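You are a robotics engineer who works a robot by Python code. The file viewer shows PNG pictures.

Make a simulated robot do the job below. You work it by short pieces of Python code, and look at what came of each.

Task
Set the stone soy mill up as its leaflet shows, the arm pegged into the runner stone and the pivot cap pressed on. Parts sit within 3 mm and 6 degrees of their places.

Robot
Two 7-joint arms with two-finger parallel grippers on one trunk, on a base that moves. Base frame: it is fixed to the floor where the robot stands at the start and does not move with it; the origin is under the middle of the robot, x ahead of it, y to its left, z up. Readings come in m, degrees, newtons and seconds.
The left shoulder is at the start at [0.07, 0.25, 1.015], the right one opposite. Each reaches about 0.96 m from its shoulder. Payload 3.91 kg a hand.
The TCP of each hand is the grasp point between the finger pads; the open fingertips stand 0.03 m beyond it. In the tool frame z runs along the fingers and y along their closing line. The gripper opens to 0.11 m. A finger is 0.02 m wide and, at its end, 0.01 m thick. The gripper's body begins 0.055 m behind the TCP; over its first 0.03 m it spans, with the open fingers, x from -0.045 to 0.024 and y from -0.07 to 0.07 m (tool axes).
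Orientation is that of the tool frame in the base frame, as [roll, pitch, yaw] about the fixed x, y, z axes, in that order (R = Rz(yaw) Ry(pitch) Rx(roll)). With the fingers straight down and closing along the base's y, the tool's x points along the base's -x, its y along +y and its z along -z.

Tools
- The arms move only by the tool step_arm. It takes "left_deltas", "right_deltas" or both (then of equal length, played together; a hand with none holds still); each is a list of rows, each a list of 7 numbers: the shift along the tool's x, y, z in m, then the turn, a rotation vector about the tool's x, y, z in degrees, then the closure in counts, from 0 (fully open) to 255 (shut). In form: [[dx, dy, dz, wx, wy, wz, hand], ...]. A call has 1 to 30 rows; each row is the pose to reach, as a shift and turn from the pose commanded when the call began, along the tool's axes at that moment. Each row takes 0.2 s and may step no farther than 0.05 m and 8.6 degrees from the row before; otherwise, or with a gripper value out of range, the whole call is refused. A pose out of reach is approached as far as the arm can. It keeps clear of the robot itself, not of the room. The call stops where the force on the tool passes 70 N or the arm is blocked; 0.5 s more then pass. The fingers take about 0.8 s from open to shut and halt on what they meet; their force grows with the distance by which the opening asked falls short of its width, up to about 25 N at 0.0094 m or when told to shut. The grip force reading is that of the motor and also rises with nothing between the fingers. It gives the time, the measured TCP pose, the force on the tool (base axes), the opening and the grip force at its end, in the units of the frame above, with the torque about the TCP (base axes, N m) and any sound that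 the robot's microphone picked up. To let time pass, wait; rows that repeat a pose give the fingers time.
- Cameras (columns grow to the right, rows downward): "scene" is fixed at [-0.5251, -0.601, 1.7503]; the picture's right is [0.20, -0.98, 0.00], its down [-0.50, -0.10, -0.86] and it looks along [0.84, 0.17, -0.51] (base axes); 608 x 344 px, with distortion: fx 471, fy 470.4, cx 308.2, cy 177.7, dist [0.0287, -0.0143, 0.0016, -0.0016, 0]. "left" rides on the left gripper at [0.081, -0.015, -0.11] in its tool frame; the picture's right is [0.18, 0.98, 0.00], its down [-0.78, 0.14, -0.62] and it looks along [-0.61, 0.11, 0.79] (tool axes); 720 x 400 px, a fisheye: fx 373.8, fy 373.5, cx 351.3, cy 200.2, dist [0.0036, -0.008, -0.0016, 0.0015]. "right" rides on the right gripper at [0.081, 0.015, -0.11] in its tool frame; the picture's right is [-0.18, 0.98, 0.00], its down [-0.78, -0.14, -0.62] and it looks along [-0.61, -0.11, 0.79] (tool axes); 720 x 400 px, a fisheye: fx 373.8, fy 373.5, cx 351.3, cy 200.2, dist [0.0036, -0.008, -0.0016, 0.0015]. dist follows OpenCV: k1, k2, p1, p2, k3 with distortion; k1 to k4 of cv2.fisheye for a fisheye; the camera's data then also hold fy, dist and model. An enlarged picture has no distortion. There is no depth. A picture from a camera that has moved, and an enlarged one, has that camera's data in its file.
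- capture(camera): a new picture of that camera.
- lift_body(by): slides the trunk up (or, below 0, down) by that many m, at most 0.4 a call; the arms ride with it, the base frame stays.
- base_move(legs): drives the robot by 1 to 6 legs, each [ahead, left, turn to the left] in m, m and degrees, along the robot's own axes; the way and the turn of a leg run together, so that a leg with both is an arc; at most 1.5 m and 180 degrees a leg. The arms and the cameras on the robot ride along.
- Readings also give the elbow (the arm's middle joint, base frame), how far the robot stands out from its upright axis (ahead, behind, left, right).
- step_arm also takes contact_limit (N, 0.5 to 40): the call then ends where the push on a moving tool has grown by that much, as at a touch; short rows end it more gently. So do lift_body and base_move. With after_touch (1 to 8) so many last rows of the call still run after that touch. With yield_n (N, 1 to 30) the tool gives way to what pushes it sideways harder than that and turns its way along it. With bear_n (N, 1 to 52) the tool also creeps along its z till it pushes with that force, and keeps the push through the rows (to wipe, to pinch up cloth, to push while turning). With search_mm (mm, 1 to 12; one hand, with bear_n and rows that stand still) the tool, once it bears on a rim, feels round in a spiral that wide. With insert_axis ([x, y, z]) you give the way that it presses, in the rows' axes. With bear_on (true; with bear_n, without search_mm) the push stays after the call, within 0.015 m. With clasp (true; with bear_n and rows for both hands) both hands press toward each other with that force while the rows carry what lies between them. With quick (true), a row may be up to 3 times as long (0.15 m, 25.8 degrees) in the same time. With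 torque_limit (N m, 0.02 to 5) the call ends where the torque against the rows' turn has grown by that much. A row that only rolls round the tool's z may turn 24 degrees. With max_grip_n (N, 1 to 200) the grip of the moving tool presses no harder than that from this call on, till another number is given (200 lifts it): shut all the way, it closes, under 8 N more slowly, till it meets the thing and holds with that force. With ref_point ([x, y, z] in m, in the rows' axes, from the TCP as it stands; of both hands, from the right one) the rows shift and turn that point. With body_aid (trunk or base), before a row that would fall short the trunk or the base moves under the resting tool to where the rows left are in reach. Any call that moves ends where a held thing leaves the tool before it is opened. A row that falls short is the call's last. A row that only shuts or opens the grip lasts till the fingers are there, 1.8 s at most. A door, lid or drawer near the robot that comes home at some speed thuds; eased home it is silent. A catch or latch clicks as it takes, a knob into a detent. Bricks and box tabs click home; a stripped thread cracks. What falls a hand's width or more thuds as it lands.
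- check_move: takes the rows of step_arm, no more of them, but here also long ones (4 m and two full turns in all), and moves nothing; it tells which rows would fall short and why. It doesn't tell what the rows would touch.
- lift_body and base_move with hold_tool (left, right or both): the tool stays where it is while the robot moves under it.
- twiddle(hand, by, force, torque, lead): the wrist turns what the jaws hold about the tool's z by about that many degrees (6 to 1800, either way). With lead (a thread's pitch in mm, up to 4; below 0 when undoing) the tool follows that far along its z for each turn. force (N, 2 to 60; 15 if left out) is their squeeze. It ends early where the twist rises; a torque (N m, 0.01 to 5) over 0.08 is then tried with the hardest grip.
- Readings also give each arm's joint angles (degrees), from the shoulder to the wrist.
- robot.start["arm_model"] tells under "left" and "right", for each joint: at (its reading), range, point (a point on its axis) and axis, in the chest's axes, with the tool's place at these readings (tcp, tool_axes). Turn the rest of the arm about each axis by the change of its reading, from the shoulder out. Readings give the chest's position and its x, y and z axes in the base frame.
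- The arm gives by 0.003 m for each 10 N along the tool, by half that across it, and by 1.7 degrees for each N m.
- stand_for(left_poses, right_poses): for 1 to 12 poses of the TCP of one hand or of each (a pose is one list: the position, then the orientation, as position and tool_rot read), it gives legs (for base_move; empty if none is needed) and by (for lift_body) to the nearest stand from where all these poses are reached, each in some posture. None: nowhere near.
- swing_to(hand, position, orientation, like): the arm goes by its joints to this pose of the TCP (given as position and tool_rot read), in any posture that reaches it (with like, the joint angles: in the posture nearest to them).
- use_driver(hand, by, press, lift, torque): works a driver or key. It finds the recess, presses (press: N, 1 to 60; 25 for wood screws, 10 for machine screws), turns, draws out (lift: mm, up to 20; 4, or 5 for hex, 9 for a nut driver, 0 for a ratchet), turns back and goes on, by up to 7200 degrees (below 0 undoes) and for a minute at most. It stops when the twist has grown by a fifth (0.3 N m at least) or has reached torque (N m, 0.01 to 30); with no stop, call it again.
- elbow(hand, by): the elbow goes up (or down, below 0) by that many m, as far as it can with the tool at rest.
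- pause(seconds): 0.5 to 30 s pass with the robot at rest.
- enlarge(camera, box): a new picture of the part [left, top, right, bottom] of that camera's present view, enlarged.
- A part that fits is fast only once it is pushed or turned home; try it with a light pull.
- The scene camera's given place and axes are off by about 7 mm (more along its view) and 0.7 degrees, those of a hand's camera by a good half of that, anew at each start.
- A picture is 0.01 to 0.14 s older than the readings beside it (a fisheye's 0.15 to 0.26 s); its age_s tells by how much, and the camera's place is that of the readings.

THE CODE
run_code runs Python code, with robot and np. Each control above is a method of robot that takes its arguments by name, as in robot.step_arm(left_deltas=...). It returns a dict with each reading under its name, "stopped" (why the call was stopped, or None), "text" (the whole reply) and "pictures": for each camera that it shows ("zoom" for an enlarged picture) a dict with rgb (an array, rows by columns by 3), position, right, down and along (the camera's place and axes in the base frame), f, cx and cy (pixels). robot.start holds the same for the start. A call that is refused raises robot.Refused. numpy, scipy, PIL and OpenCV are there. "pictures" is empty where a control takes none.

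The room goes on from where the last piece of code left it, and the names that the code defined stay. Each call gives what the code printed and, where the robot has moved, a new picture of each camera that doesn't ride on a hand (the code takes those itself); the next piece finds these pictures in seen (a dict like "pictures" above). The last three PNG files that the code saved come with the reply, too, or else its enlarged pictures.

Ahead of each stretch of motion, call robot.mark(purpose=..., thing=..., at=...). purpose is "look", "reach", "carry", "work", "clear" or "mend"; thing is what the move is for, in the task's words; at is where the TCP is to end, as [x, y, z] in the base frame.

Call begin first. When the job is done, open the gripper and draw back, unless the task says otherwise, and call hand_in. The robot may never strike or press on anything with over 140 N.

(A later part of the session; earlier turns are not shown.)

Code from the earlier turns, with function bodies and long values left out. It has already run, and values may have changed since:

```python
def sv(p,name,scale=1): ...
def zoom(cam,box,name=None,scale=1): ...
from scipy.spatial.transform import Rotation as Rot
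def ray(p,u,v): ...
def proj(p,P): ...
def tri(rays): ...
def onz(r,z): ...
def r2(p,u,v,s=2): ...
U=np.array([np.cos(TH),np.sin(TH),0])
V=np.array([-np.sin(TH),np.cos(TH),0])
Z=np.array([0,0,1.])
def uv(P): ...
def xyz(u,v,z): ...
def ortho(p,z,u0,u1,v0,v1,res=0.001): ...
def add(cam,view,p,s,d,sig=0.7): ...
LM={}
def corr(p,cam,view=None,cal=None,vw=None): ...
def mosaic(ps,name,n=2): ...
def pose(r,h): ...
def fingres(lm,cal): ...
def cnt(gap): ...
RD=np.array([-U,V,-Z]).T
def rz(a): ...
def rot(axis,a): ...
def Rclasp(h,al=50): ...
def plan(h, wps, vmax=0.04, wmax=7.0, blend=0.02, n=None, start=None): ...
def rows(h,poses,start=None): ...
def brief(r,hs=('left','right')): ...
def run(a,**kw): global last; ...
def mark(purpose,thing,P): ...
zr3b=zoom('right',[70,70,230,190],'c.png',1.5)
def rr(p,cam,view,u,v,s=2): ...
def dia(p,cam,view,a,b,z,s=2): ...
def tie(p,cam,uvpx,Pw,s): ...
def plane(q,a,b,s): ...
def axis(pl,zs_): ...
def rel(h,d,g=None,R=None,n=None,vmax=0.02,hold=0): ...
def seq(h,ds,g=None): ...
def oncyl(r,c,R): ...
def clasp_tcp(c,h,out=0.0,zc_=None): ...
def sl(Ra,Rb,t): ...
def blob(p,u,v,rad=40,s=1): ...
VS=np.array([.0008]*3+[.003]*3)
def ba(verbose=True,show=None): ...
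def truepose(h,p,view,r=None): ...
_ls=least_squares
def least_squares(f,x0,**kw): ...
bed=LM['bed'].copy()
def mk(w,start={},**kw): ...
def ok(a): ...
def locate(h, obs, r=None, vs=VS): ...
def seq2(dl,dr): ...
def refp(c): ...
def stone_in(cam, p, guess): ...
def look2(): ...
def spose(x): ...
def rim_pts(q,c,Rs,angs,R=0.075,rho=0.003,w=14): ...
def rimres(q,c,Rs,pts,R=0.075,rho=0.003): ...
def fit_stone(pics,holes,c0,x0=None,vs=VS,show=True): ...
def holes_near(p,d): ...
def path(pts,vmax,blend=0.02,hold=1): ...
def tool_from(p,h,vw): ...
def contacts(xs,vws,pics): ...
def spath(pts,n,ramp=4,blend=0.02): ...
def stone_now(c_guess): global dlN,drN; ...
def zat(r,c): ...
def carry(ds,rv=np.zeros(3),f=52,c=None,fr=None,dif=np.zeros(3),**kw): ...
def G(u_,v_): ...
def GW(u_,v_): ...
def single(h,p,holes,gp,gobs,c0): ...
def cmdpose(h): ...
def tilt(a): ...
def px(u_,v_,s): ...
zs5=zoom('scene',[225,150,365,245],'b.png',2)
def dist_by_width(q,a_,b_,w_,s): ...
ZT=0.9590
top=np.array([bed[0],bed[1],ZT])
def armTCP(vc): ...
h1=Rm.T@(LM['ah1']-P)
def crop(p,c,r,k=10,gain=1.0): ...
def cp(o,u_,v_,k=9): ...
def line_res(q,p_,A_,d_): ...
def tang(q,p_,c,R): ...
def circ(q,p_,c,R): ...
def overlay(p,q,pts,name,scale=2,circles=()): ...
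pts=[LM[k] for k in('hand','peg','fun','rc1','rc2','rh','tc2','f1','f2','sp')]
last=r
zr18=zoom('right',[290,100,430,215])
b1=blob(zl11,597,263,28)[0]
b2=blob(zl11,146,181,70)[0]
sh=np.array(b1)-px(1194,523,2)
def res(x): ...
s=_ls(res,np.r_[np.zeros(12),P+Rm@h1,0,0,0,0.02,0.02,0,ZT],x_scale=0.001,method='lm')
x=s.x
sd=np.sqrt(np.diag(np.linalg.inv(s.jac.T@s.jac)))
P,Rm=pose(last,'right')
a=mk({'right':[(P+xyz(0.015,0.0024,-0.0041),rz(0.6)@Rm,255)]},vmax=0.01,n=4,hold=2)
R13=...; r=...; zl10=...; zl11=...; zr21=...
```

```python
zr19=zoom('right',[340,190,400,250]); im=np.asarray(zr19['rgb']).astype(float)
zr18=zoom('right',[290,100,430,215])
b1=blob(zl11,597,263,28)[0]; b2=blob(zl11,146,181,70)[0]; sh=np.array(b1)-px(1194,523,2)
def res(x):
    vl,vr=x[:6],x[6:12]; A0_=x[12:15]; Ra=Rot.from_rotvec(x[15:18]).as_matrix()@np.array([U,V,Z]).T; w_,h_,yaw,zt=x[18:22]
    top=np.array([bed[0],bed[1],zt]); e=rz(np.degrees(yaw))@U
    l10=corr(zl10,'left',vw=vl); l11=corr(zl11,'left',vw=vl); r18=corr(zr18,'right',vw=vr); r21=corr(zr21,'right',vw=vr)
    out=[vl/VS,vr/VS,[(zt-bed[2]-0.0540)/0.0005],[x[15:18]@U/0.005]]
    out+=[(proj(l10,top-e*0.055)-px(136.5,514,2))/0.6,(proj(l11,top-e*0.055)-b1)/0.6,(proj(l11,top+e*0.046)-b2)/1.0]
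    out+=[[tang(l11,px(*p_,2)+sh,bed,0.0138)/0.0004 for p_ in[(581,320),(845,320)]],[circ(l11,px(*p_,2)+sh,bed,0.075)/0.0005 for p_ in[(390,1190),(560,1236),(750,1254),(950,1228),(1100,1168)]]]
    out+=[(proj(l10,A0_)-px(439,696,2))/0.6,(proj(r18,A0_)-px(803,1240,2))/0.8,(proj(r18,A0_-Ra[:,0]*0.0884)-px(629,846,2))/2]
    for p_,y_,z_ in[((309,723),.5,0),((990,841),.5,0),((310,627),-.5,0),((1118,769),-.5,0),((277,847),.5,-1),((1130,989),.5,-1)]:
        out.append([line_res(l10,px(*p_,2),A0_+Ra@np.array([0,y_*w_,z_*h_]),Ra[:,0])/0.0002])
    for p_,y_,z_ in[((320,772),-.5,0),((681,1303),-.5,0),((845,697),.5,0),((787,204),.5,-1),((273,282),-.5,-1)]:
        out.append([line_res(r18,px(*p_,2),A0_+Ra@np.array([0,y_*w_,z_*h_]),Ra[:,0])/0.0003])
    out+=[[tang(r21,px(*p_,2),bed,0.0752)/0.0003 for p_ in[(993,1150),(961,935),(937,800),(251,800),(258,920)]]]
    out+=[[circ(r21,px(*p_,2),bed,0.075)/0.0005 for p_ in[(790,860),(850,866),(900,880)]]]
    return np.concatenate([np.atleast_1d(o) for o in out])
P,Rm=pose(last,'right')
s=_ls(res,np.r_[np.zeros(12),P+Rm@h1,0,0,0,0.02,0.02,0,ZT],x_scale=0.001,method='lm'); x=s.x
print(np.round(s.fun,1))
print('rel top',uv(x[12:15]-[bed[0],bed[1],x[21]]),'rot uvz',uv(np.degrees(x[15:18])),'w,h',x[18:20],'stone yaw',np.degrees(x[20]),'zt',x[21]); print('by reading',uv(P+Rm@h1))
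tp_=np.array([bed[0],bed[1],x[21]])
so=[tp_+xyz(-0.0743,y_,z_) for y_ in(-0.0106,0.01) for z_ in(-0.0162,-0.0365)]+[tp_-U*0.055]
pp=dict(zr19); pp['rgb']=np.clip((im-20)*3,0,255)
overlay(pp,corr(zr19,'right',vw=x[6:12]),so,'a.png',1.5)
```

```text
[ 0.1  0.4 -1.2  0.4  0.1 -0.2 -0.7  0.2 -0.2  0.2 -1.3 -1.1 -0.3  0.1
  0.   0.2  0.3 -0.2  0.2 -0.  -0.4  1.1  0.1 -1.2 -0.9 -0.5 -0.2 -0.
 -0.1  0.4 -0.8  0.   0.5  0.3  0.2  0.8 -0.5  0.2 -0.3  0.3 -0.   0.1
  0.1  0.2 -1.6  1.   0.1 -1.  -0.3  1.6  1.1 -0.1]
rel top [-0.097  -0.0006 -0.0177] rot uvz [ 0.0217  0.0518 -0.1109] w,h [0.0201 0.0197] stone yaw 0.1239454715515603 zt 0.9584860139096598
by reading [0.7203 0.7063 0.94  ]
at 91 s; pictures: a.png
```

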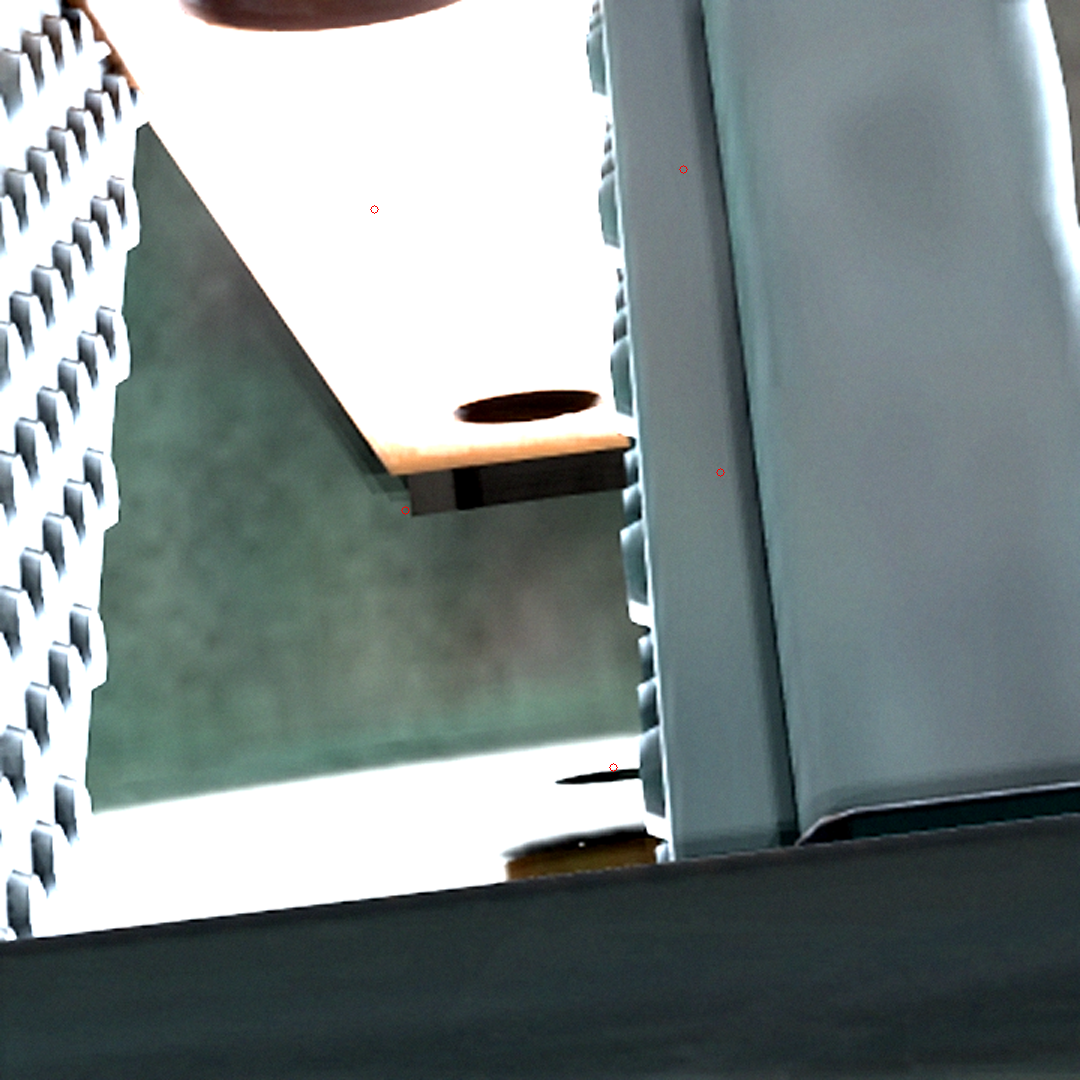

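```python
c=xyz(0,0.0006,0.0014)
ds=[c+U*0.0015]+[c+U*u_ for u_ in np.arange(0.005,0.051,0.004)]
mark('work','arm',pose(last,'right')[0]+U*0.042)
r=run(seq('right',ds),contact_limit=9)
zr19=zoom('right',[330,170,410,250]); zl10=zoom('left',[310,20,470,140]); mosaic([zl10,zr19],'a.png')
```

```text
t 94.5 stopped: stopped in row 13 (right hand): the force on the tool changed by as much as was asked; the commanded pose now lies on the row's line, as far along as the tool got
right uvz [0.6707 0.7071 0.9537] rot [-179.9, 40.0, 154.7] F(uvz) [-0.1 -0.4  0.4] T [-0.   -0.02 -0.05] gap 0.0195 gf 25.3 q [103.0, -18.6, -107.9, 108.1, -117.9, 89.2, -50.9] elb [0.707 0.409 1.254]
  > right joints allow a turn about the tool's z of: [240.0, -60.0]
  > stopped in row 13 (right hand): the force on the tool changed by as much as was asked; the commanded pose now lies on the row's line, as far along as the tool got
at 94 s; pictures: scene, a.png
```

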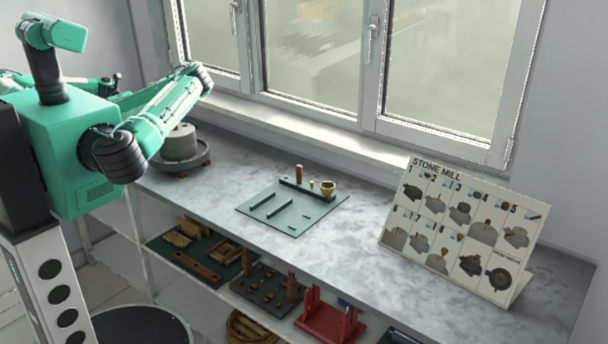

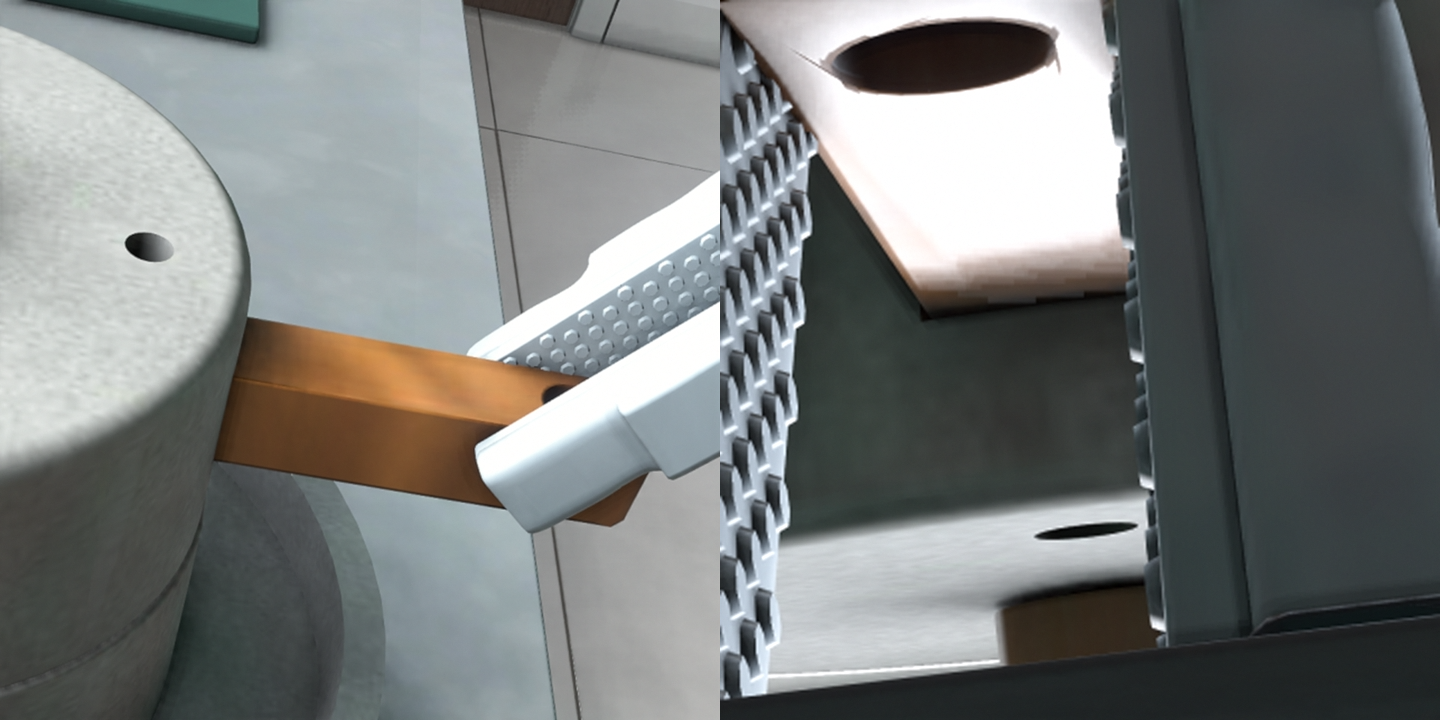

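```python
r=robot.pause(seconds=0.5); last=r; brief(r,['right'])
zl12=zoom('left',[325,20,525,160],'a.png',2); zl11b=zoom('left',[190,0,380,180])
zr18b=zoom('right',[290,100,430,215],'b.png',2)
```

```text
t 95.0 stopped: None
right uvz [0.6707 0.7072 0.9537] rot [-179.8, 40.0, 154.6] F(uvz) [ 1.  -0.9 -0.3] T [ 0.01 -0.07 -0.07] gap 0.0195 gf 25.2 q [103.0, -18.6, -107.9, 108.1, -117.9, 89.3, -50.8] elb [0.707 0.409 1.254]
  > left_mean force: [0.03, 0.53, -0.01]
  > right_mean force: [0.19, -0.4, 0.45]
at 95 s; pictures: scene, a.png, b.png
```

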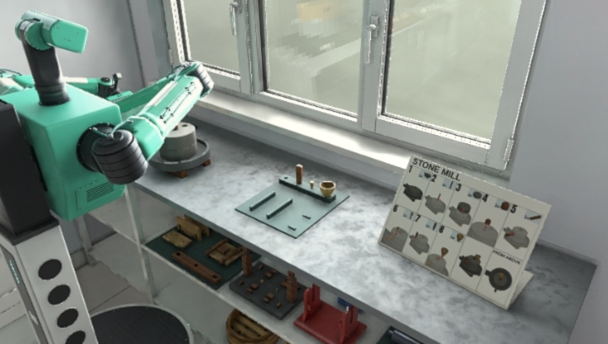

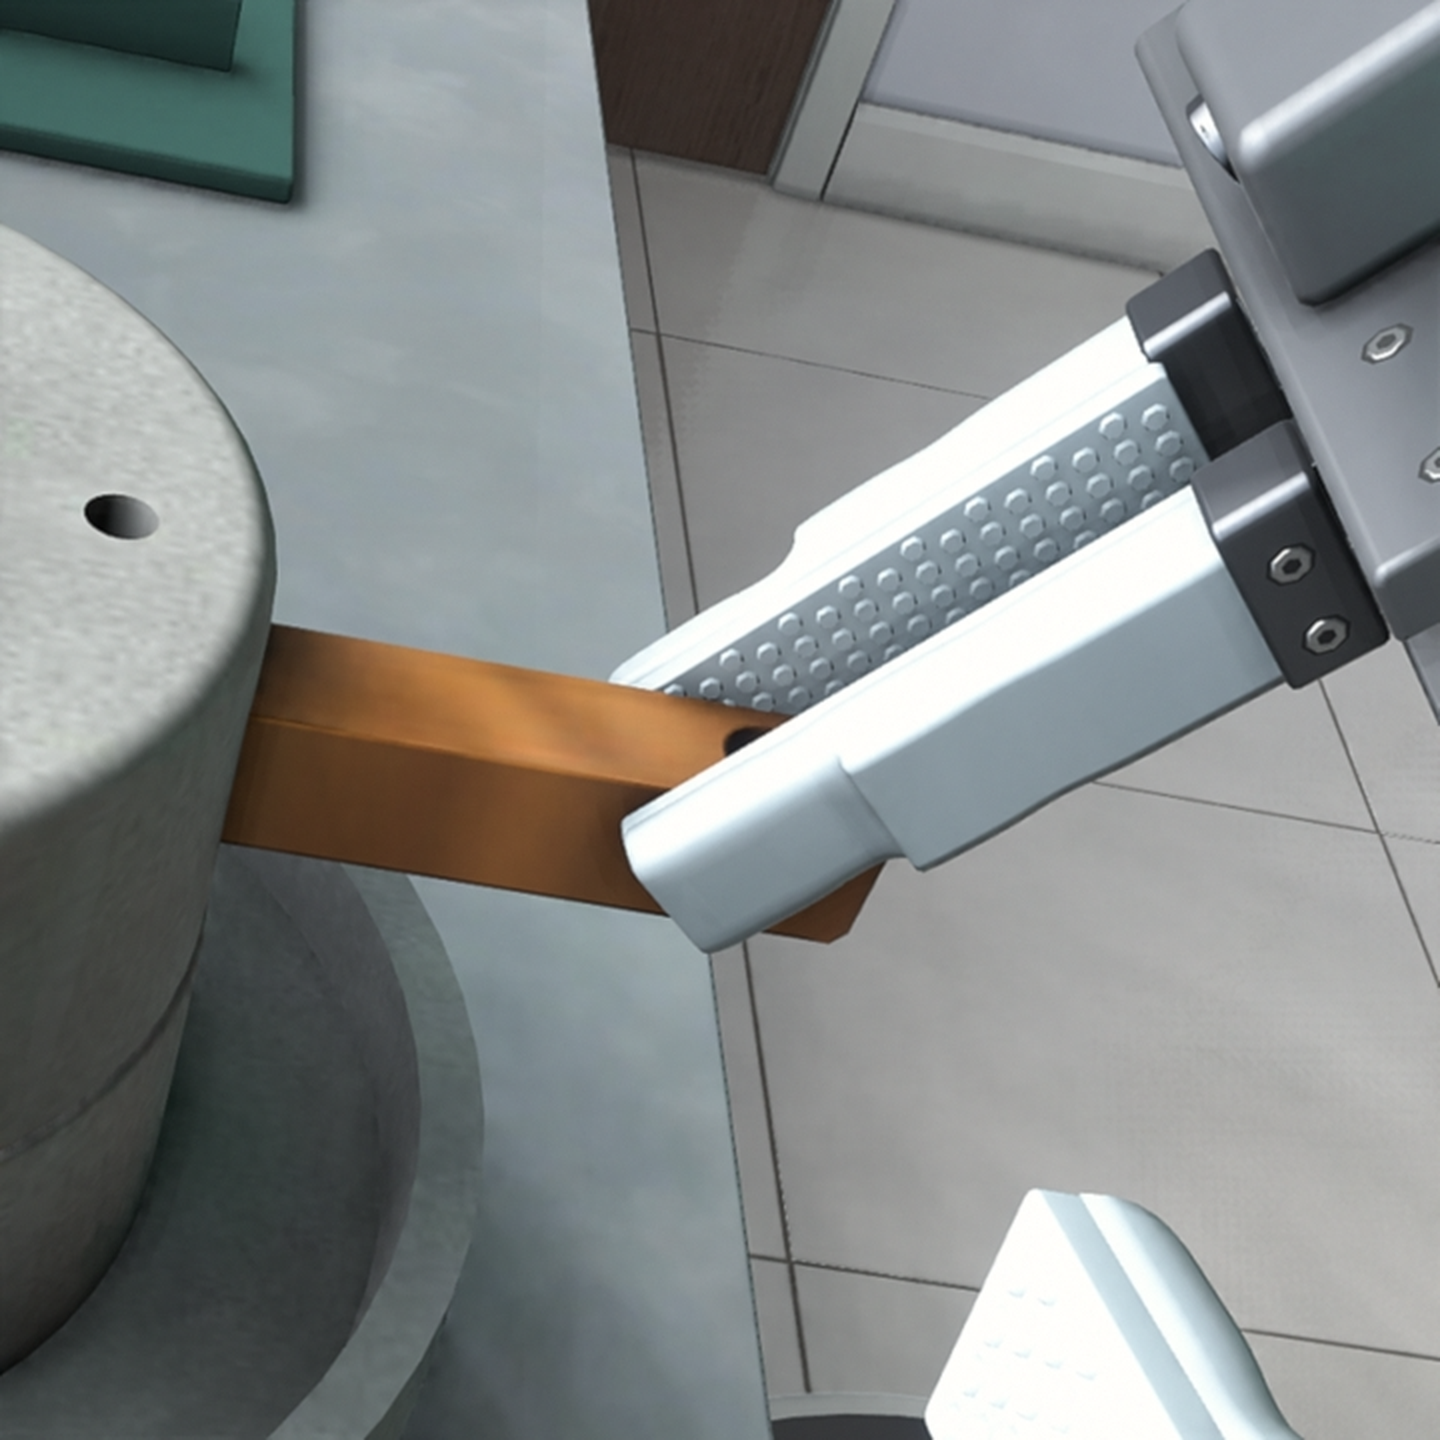

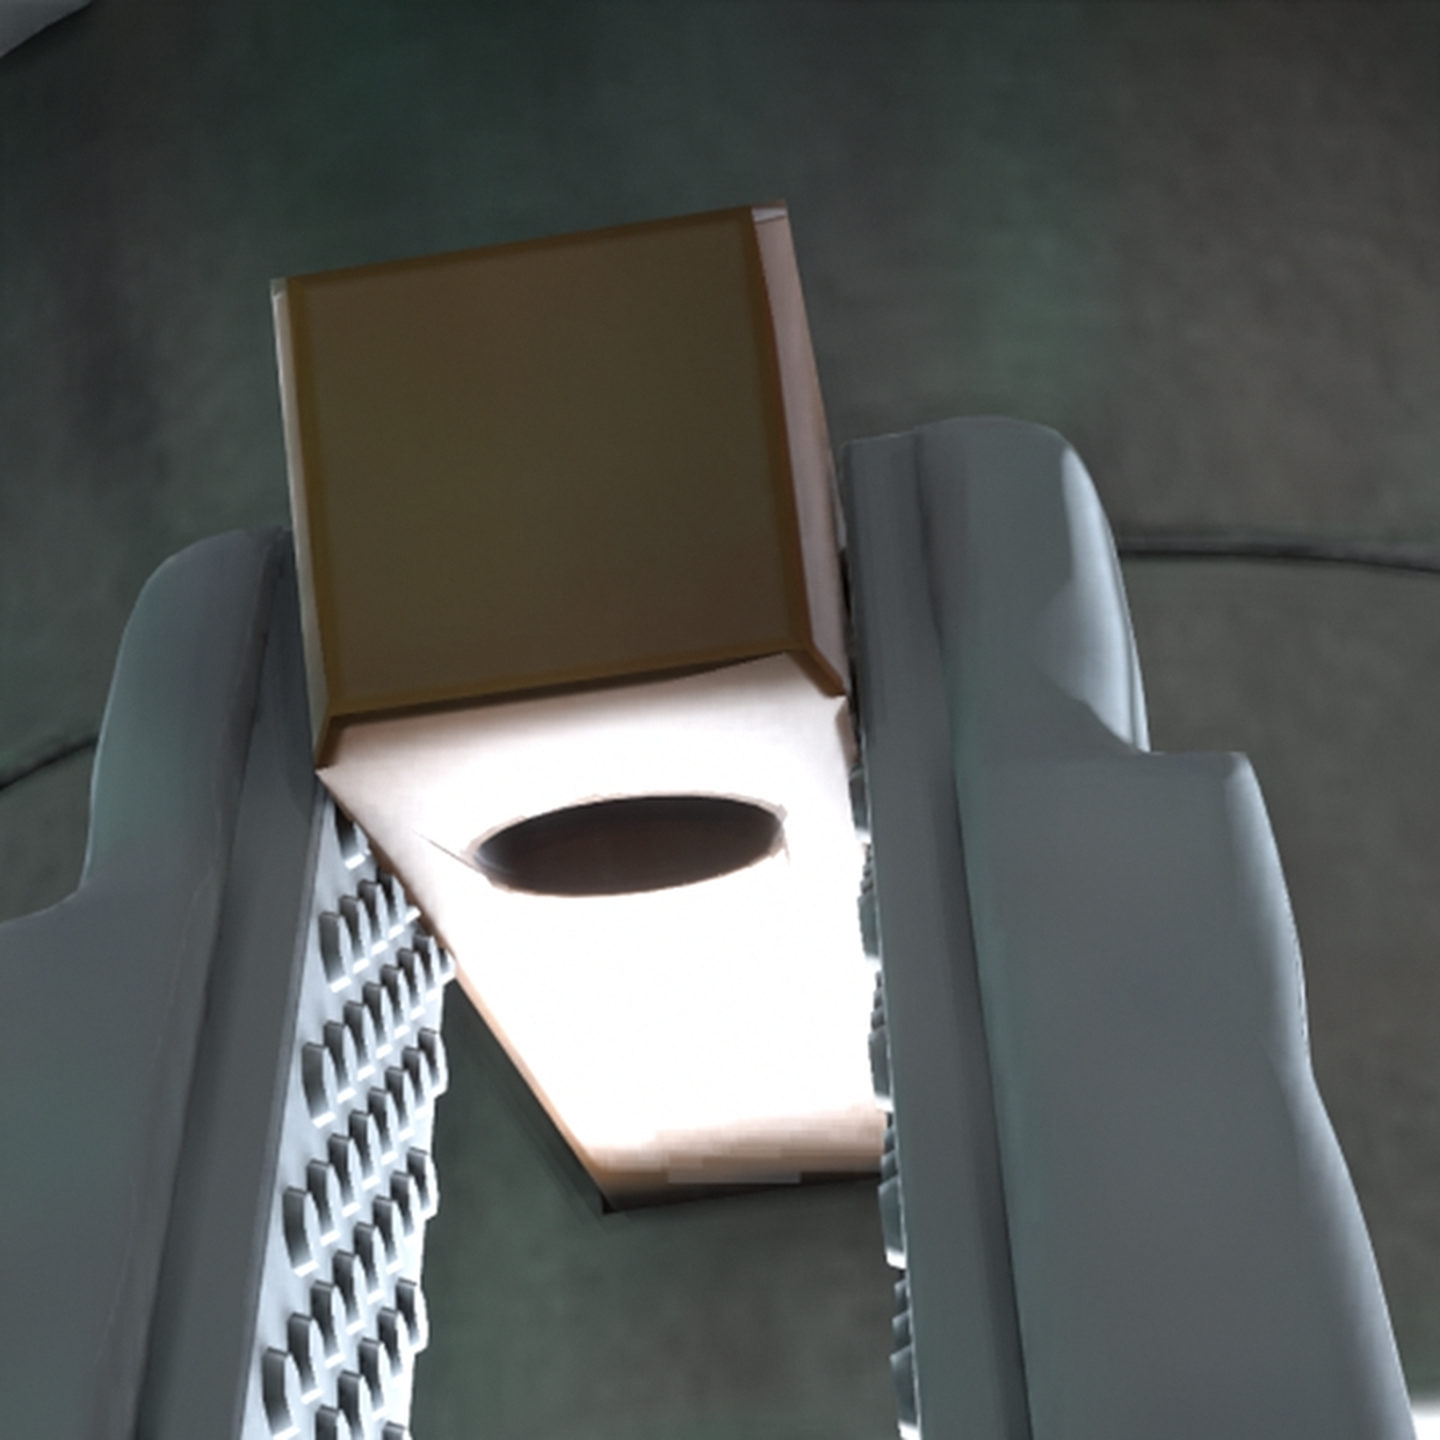

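```python
vl=x[:6]; zt=x[21]
def onv(r,v_):
    o,d=r; return o+d*(v_-o@V)/(d@V)
qo=corr(zl10_old,'left',vw=vl) if 'zl10_old' in globals() else corr(zl12,'left',vw=vl)
qn=corr(zl12,'left',vw=vl)
c_old=onv(r2(qo,1130,989),0.7049-0.0004+0.01); c_new=onv(r2(qn,829,942),0.7049+0.0003+0.01)
print('arm moved',uv(c_new-c_old))
ph_old=onz(r2(qo,136.5,514),zt); ph_new=onz(r2(qn,121.5,516.5),zt); print(uv(ph_old-bed),uv(ph_new-bed))
print('arm hole u',-0.097+(c_new-c_old)@U)
q=corr(zl11b,'left',vw=vl)
print('feed',uv(onz(ray(q,*blob(zl11b,140,181,70)[0]),zt)-bed),'ph',uv(onz(ray(q,*blob(zl11b,590,263,28)[0]),zt)-bed))
overlay(zl11b,q,[],'a.png',2,[(bed,0.075),(np.array([bed[0],bed[1],zt]),0.0138)])
```

```text
arm moved [0.0436 0.0007 0.    ]
[-0.0549 -0.0003  0.0538] [-0.0531  0.0008  0.0538]
arm hole u -0.053442656489107405
feed [0.0479 0.0001 0.0538] ph [-0.0531  0.0009  0.0538]
at 95 s; pictures: a.png
```

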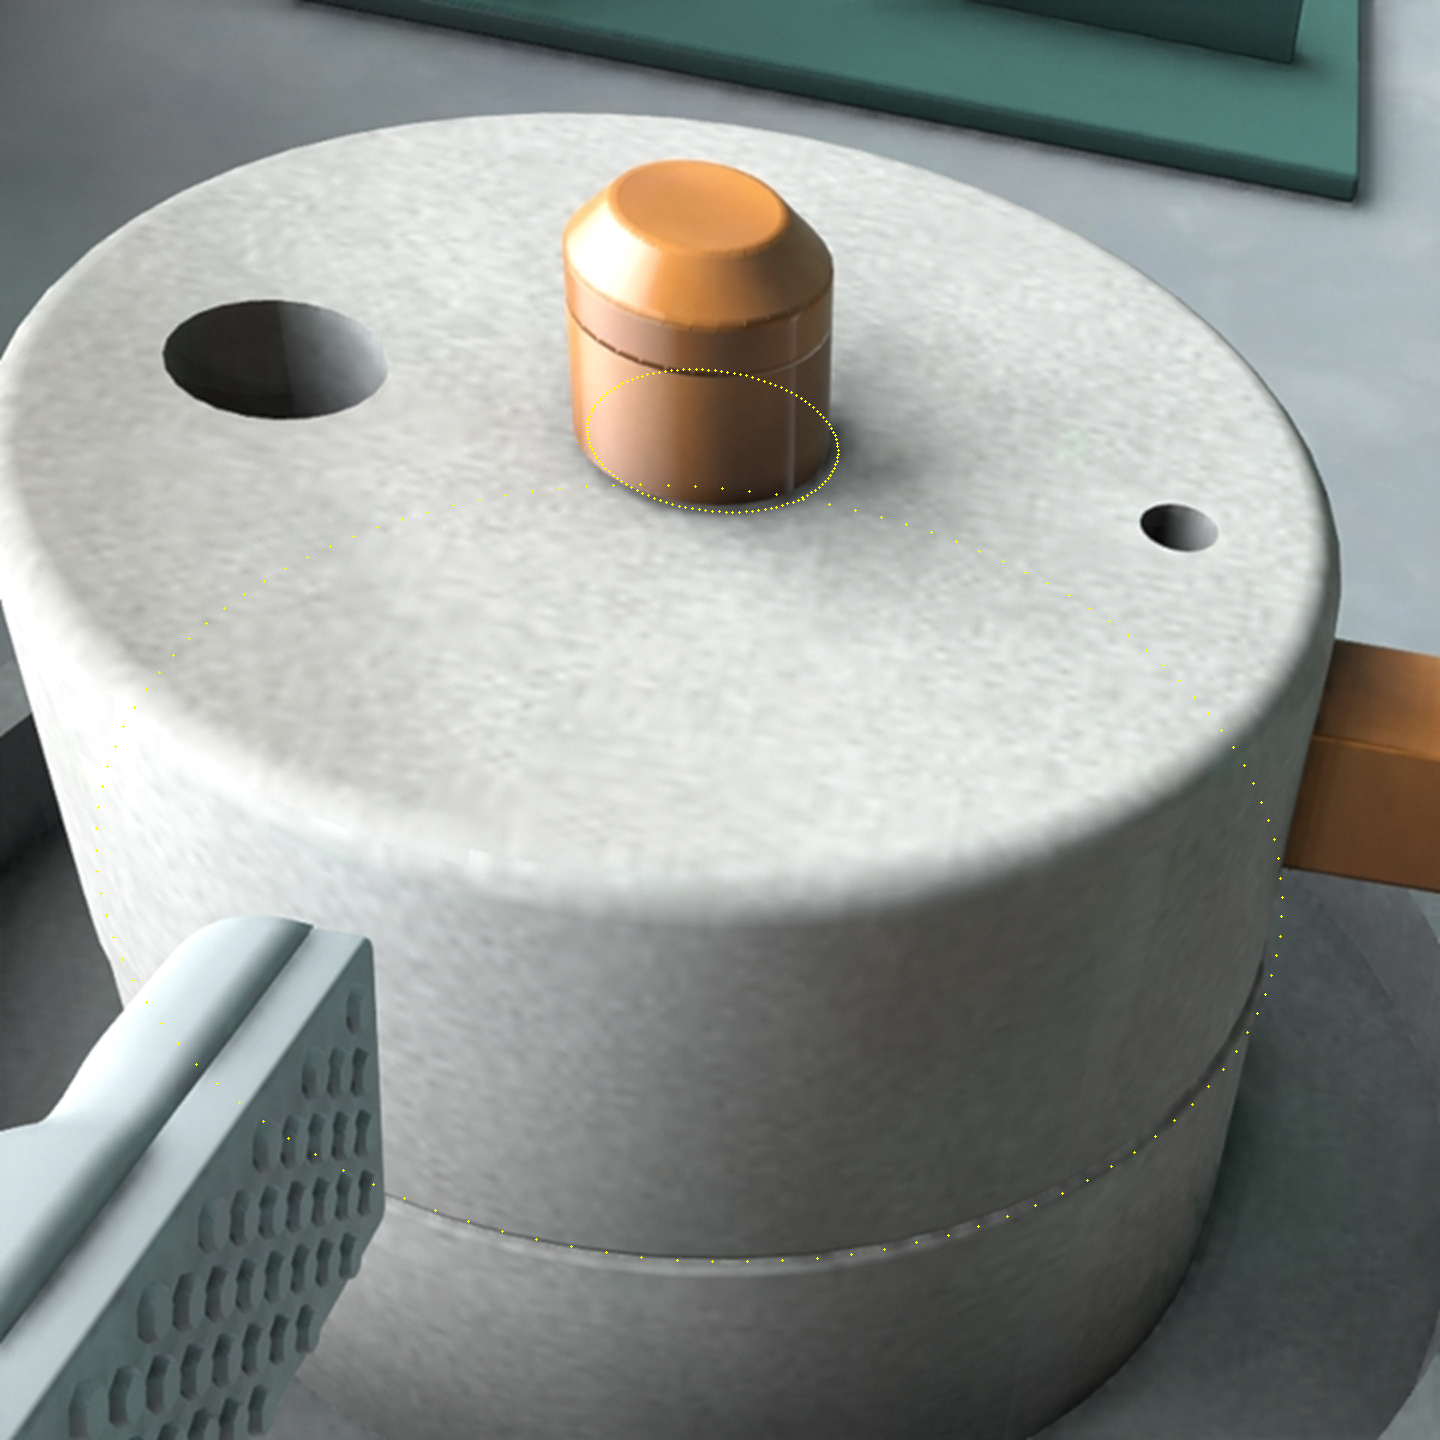

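```python
peg=LM['peg'].copy()
q=corr(zr3b,'right','R2'); print('peg head dia',np.linalg.norm(onz(r2(q,779,528,1.5),peg[2]-0.002)-onz(r2(q,884,562,1.5),peg[2]-0.002)))
q=corr(zs5,'scene'); print('head bottom',uv(oncyl(r2(q,731,266),peg,0.007)),'rack',uv(oncyl(r2(q,731,283),peg,0.004)))
pT=np.array([peg[0],peg[1],0.8735])
st=cmdpose('right'); P,Rm=st
pre=[(P,Rm,cnt(0.034)),(P-Rm[:,2]*0.004,Rm,cnt(0.036))]
pr=plan('right',[(P-Rm[:,2]*0.02+Z*0.035,Rm,cnt(0.036)),(xyz(0.70,0.52,1.01),sl(Rm,RD,0.4),cnt(0.034)),(pT+Z*0.10-U*0.02+V*0.02,RD,cnt(0.032)),(pT+Z*0.035,RD,cnt(0.032))],start=(pre[-1][0],Rm),blend=0.015)
pr+=[pr[-1]]*2
a={'right_deltas':rows('right',pre+pr,start=st)}; print(len(pre+pr))
if ok(a):
    mark('reach','peg',pT)
    r=run(a)
    zr22=zoom('right',[280,50,440,210],'a.png',1.5); print((proj(corr(zr22,'right'),peg)+.5)*1.5-.5)
    zl13=zoom('left',[325,20,525,160],'b.png',1.5)
```

```text
peg head dia 0.015653438881108556
head bottom [0.9592 0.1245 0.8409] rack [0.9616 0.1264 0.8289]
25
t 101.1 stopped: None
right uvz [0.9619 0.1306 0.9085] rot [179.8, 0.1, 154.1] F(uvz) [1.7 0.6 0.5] T [-0.01  0.   -0.01] gap 0.0319 gf 0.0 q [93.9, 45.1, -108.7, 73.6, -82.5, 75.2, -154.5] elb [ 0.627 -0.006  1.188]
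  > left_mean force: [0.05, -0.15, 0.05]
  > right_mean force: [-0.11, -0.06, -0.18]
  > right joints allow a turn about the tool's z of: [330.0, -10.0]
[469.6893 589.041 ]
at 101 s; pictures: scene, a.png, b.png
```

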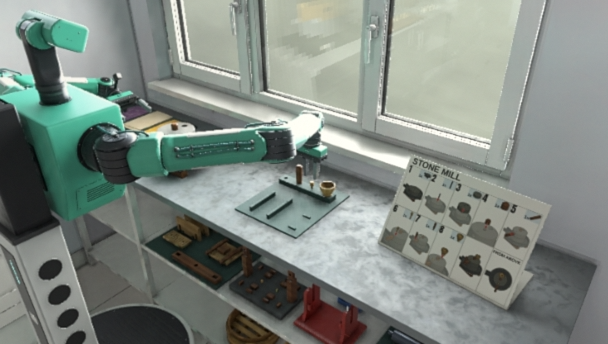

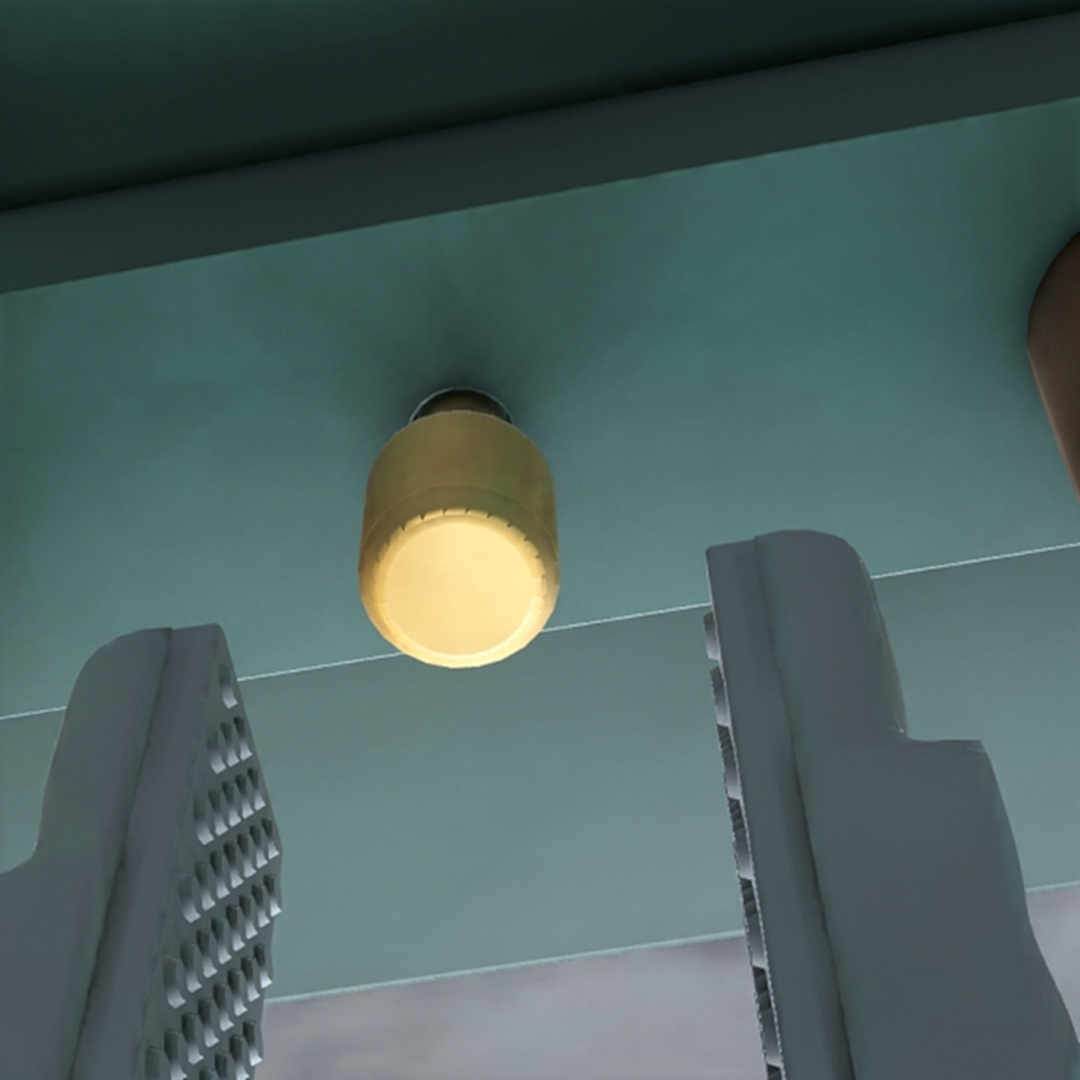

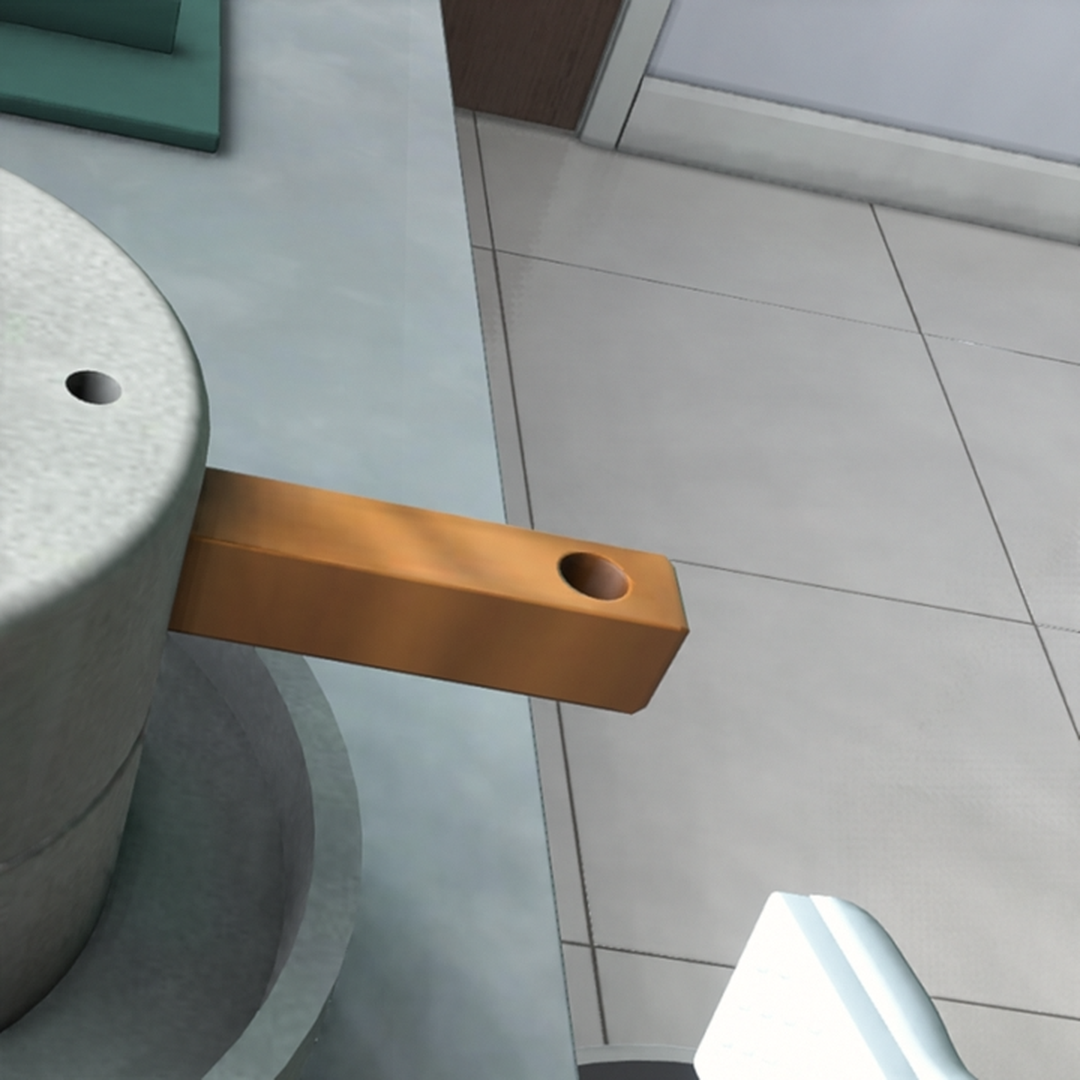

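```python
qn=corr(zl13,'left',vw=vl)
ph_n=onz(ray(qn,*blob(zl13,62,258,28)[0]),zt); print('peg hole',uv(ph_n-bed))
c_n=onv(r2(qn,634,713,1.5),0.7049+0.0013+0.01); c_p=onv(r2(corr(zl12,'left',vw=vl),829,942),0.7049+0.0013+0.01); print('corner moved',uv(c_n-c_p))
hb=blob(zl13,397,384,36); print(hb); bh=onv(ray(qn,*hb[0]),0.7049+0.0013); print('handle hole',uv(bh-bed),'small hole u',uv(bh-bed)[0]+0.0884)
for nm,p in(('before',zl12),('now',zl13)):
    print(nm,p['position'],p['right'])
mosaic([crop(zl12,(400,440),60,6)[0],crop(zl13,(400,440),60,6)[0],crop(zl12,(100,80),60,6)[0],crop(zl13,(100,80),60,6)[0]],'a.png')
```

```text
peg hole [-0.0535  0.0002  0.0538]
corner moved [-0.0027 -0.     -0.0007]
((395.37969970703125, 383.64404296875), (27.6, 49.1), 0.005)
handle hole [-0.144   0.0013  0.0364] small hole u -0.05560607573987361
before [1.1195 0.5268 1.1224] [-0.9027  0.3955  0.1697]
now [1.1193 0.5265 1.1226] [-0.9027  0.3954  0.1697]
at 101 s; pictures: a.png
```

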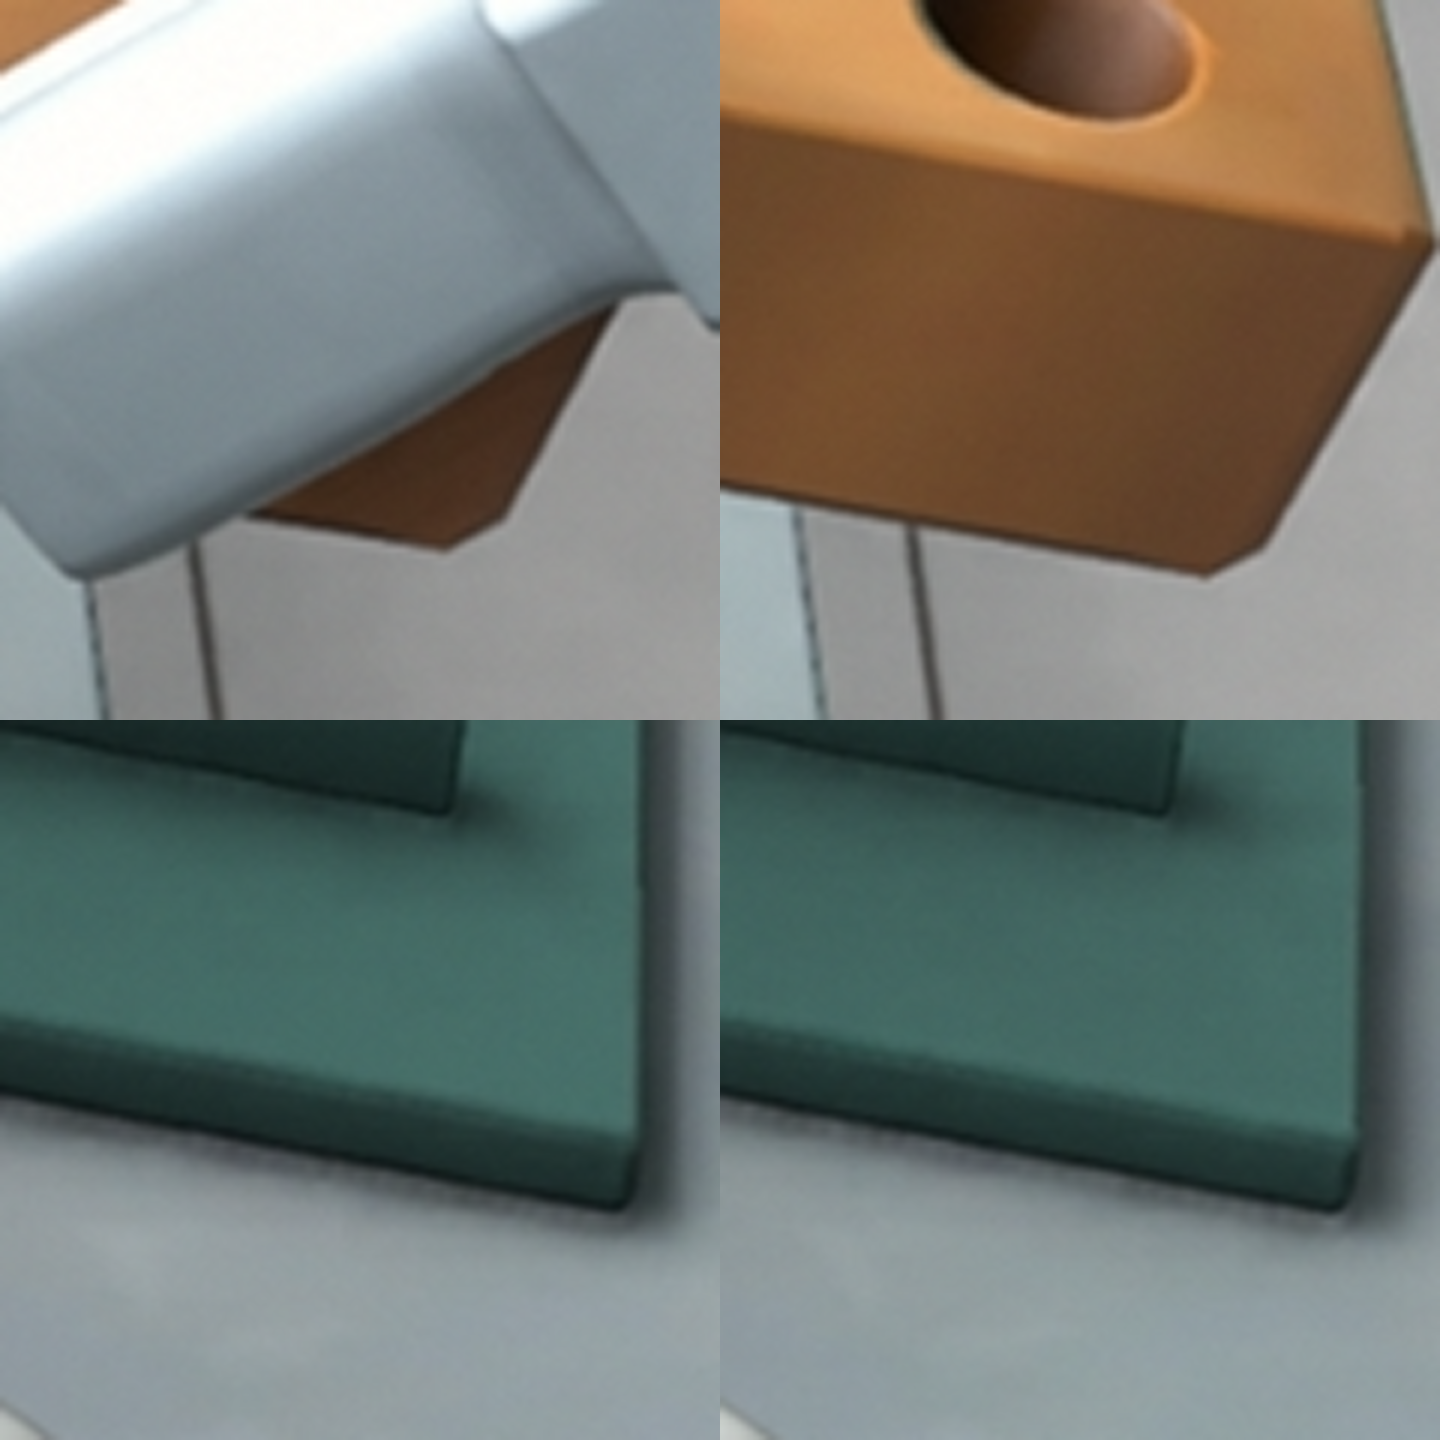

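```python
P,Rm=pose(last,'right'); q=corr(zr22,'right')
pg=onz(r2(q,461,589,1.5),peg[2]); print(uv(pg),Rm.T@(pg-P))
pT=np.array([pg[0],pg[1],0.8738])
a=mk({'right':[(pT,RD,cnt(0.03))]},vmax=0.018)
a['right_deltas']+=[a['right_deltas'][-1][:6]+[255]]
r=run(a); zr23=zoom('right',[300,90,420,210],'a.png',1.5)
```

```text
[0.964  0.1288 0.8572] [-0.002  -0.0019  0.0513]
t 102.7 stopped: None
right uvz [0.9684 0.1295 0.8707] rot [-179.9, 0.1, 154.1] F(uvz) [-0.1 -0.2 -0.9] T [-0.03 -0.    0.  ] gap 0.0147 gf 25.2 q [90.4, 43.6, -109.0, 70.7, -83.6, 72.4, -155.6] elb [0.634 0.002 1.174]
  > right joints allow a turn about the tool's z of: [330.0, -10.0]
at 103 s; pictures: scene, a.png
```

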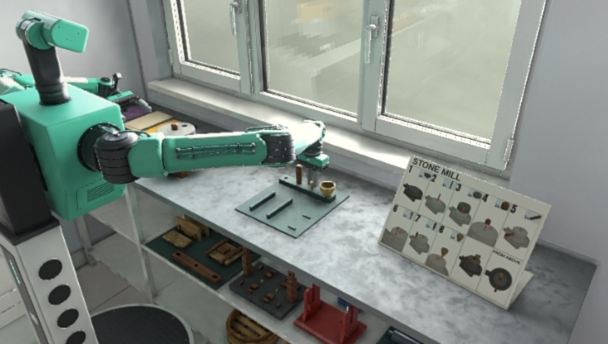

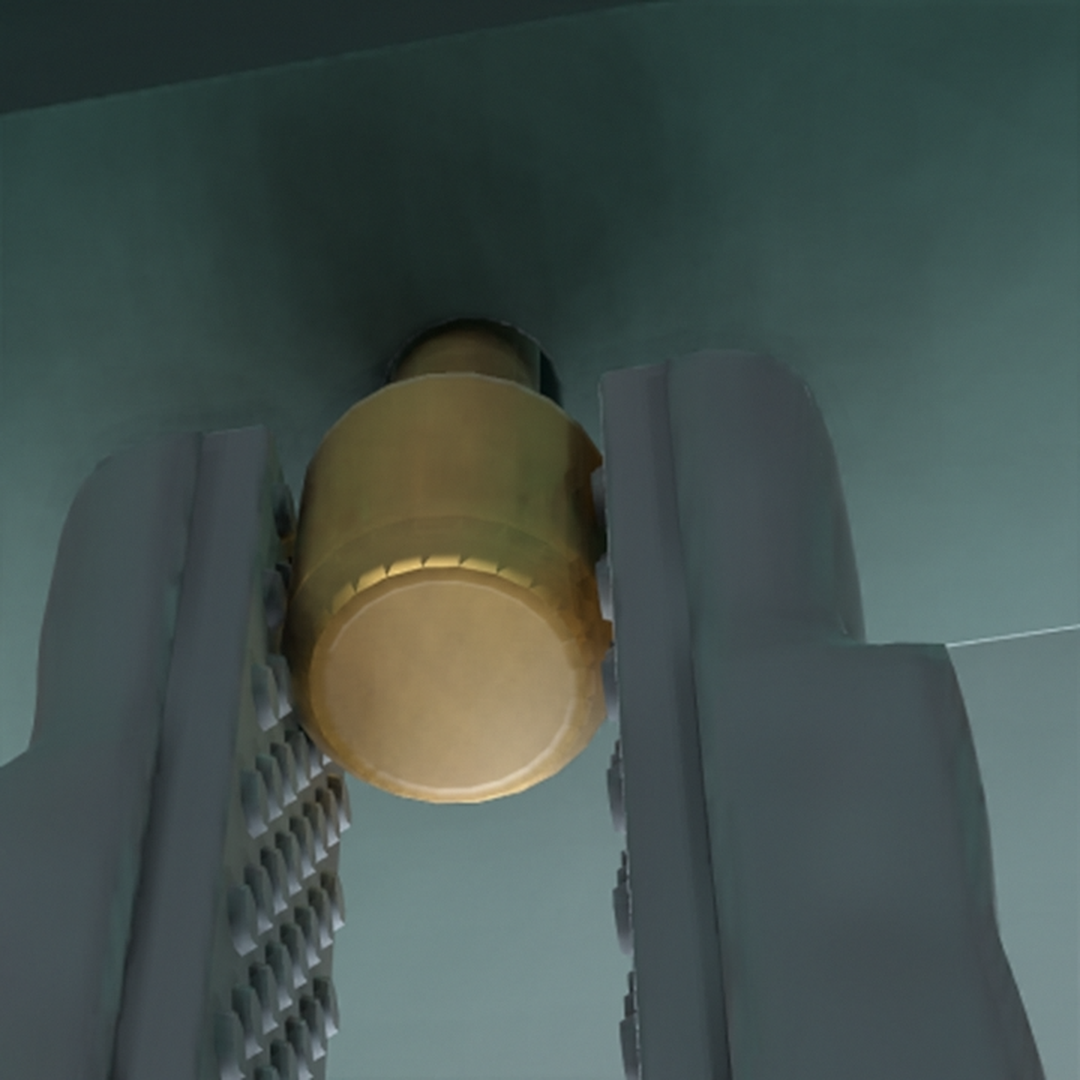

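```python
P,Rm=pose(last,'right'); q=corr(zr23,'right')
pt=Rm.T@(onz(r2(q,445,683,1.5),peg[2])-P); print(pt)
ZT=0.9585; PH=np.array([bed[0],bed[1],ZT])+xyz(-0.0535,0.0004,0)
hov=PH-RD@np.array([pt[0],pt[1],0])+Z*0.082
w={'right':[(P+Z*0.06,RD,255),(xyz(0.88,0.18,1.0),RD,255),(hov-V*0.12+U*0.015+Z*0.012,RD,255),(hov,RD,255)]}
a=mk(w,blend=0.015,hold=2); print(len(a['right_deltas']))
if ok(a):
    mark('carry','peg',hov-Z*0.05)
    r=run(a)
    zr24=zoom('right',[295,50,415,190]); zl14=zoom('left',[295,0,385,70]); mosaic([zl14,zr24],'a.png')
```

```text
[ 0.0043 -0.003   0.0135]
23
t 108.0 stopped: None
right uvz [0.7696 0.7053 1.0434] rot [179.8, -0.2, 154.1] F(uvz) [0.  0.  0.2] T [-0.   -0.01  0.03] gap 0.0147 gf 24.7 q [105.5, -8.1, -97.8, 81.4, -73.2, 82.4, -94.3] elb [0.72  0.337 1.275]
  > left_mean force: [-0.1, 0.05, -0.09]
  > right_mean force: [-0.14, 0.17, 0.23]
  > right joints allow a turn about the tool's z of: [240.0, -80.0]
at 108 s; pictures: scene, a.png
```

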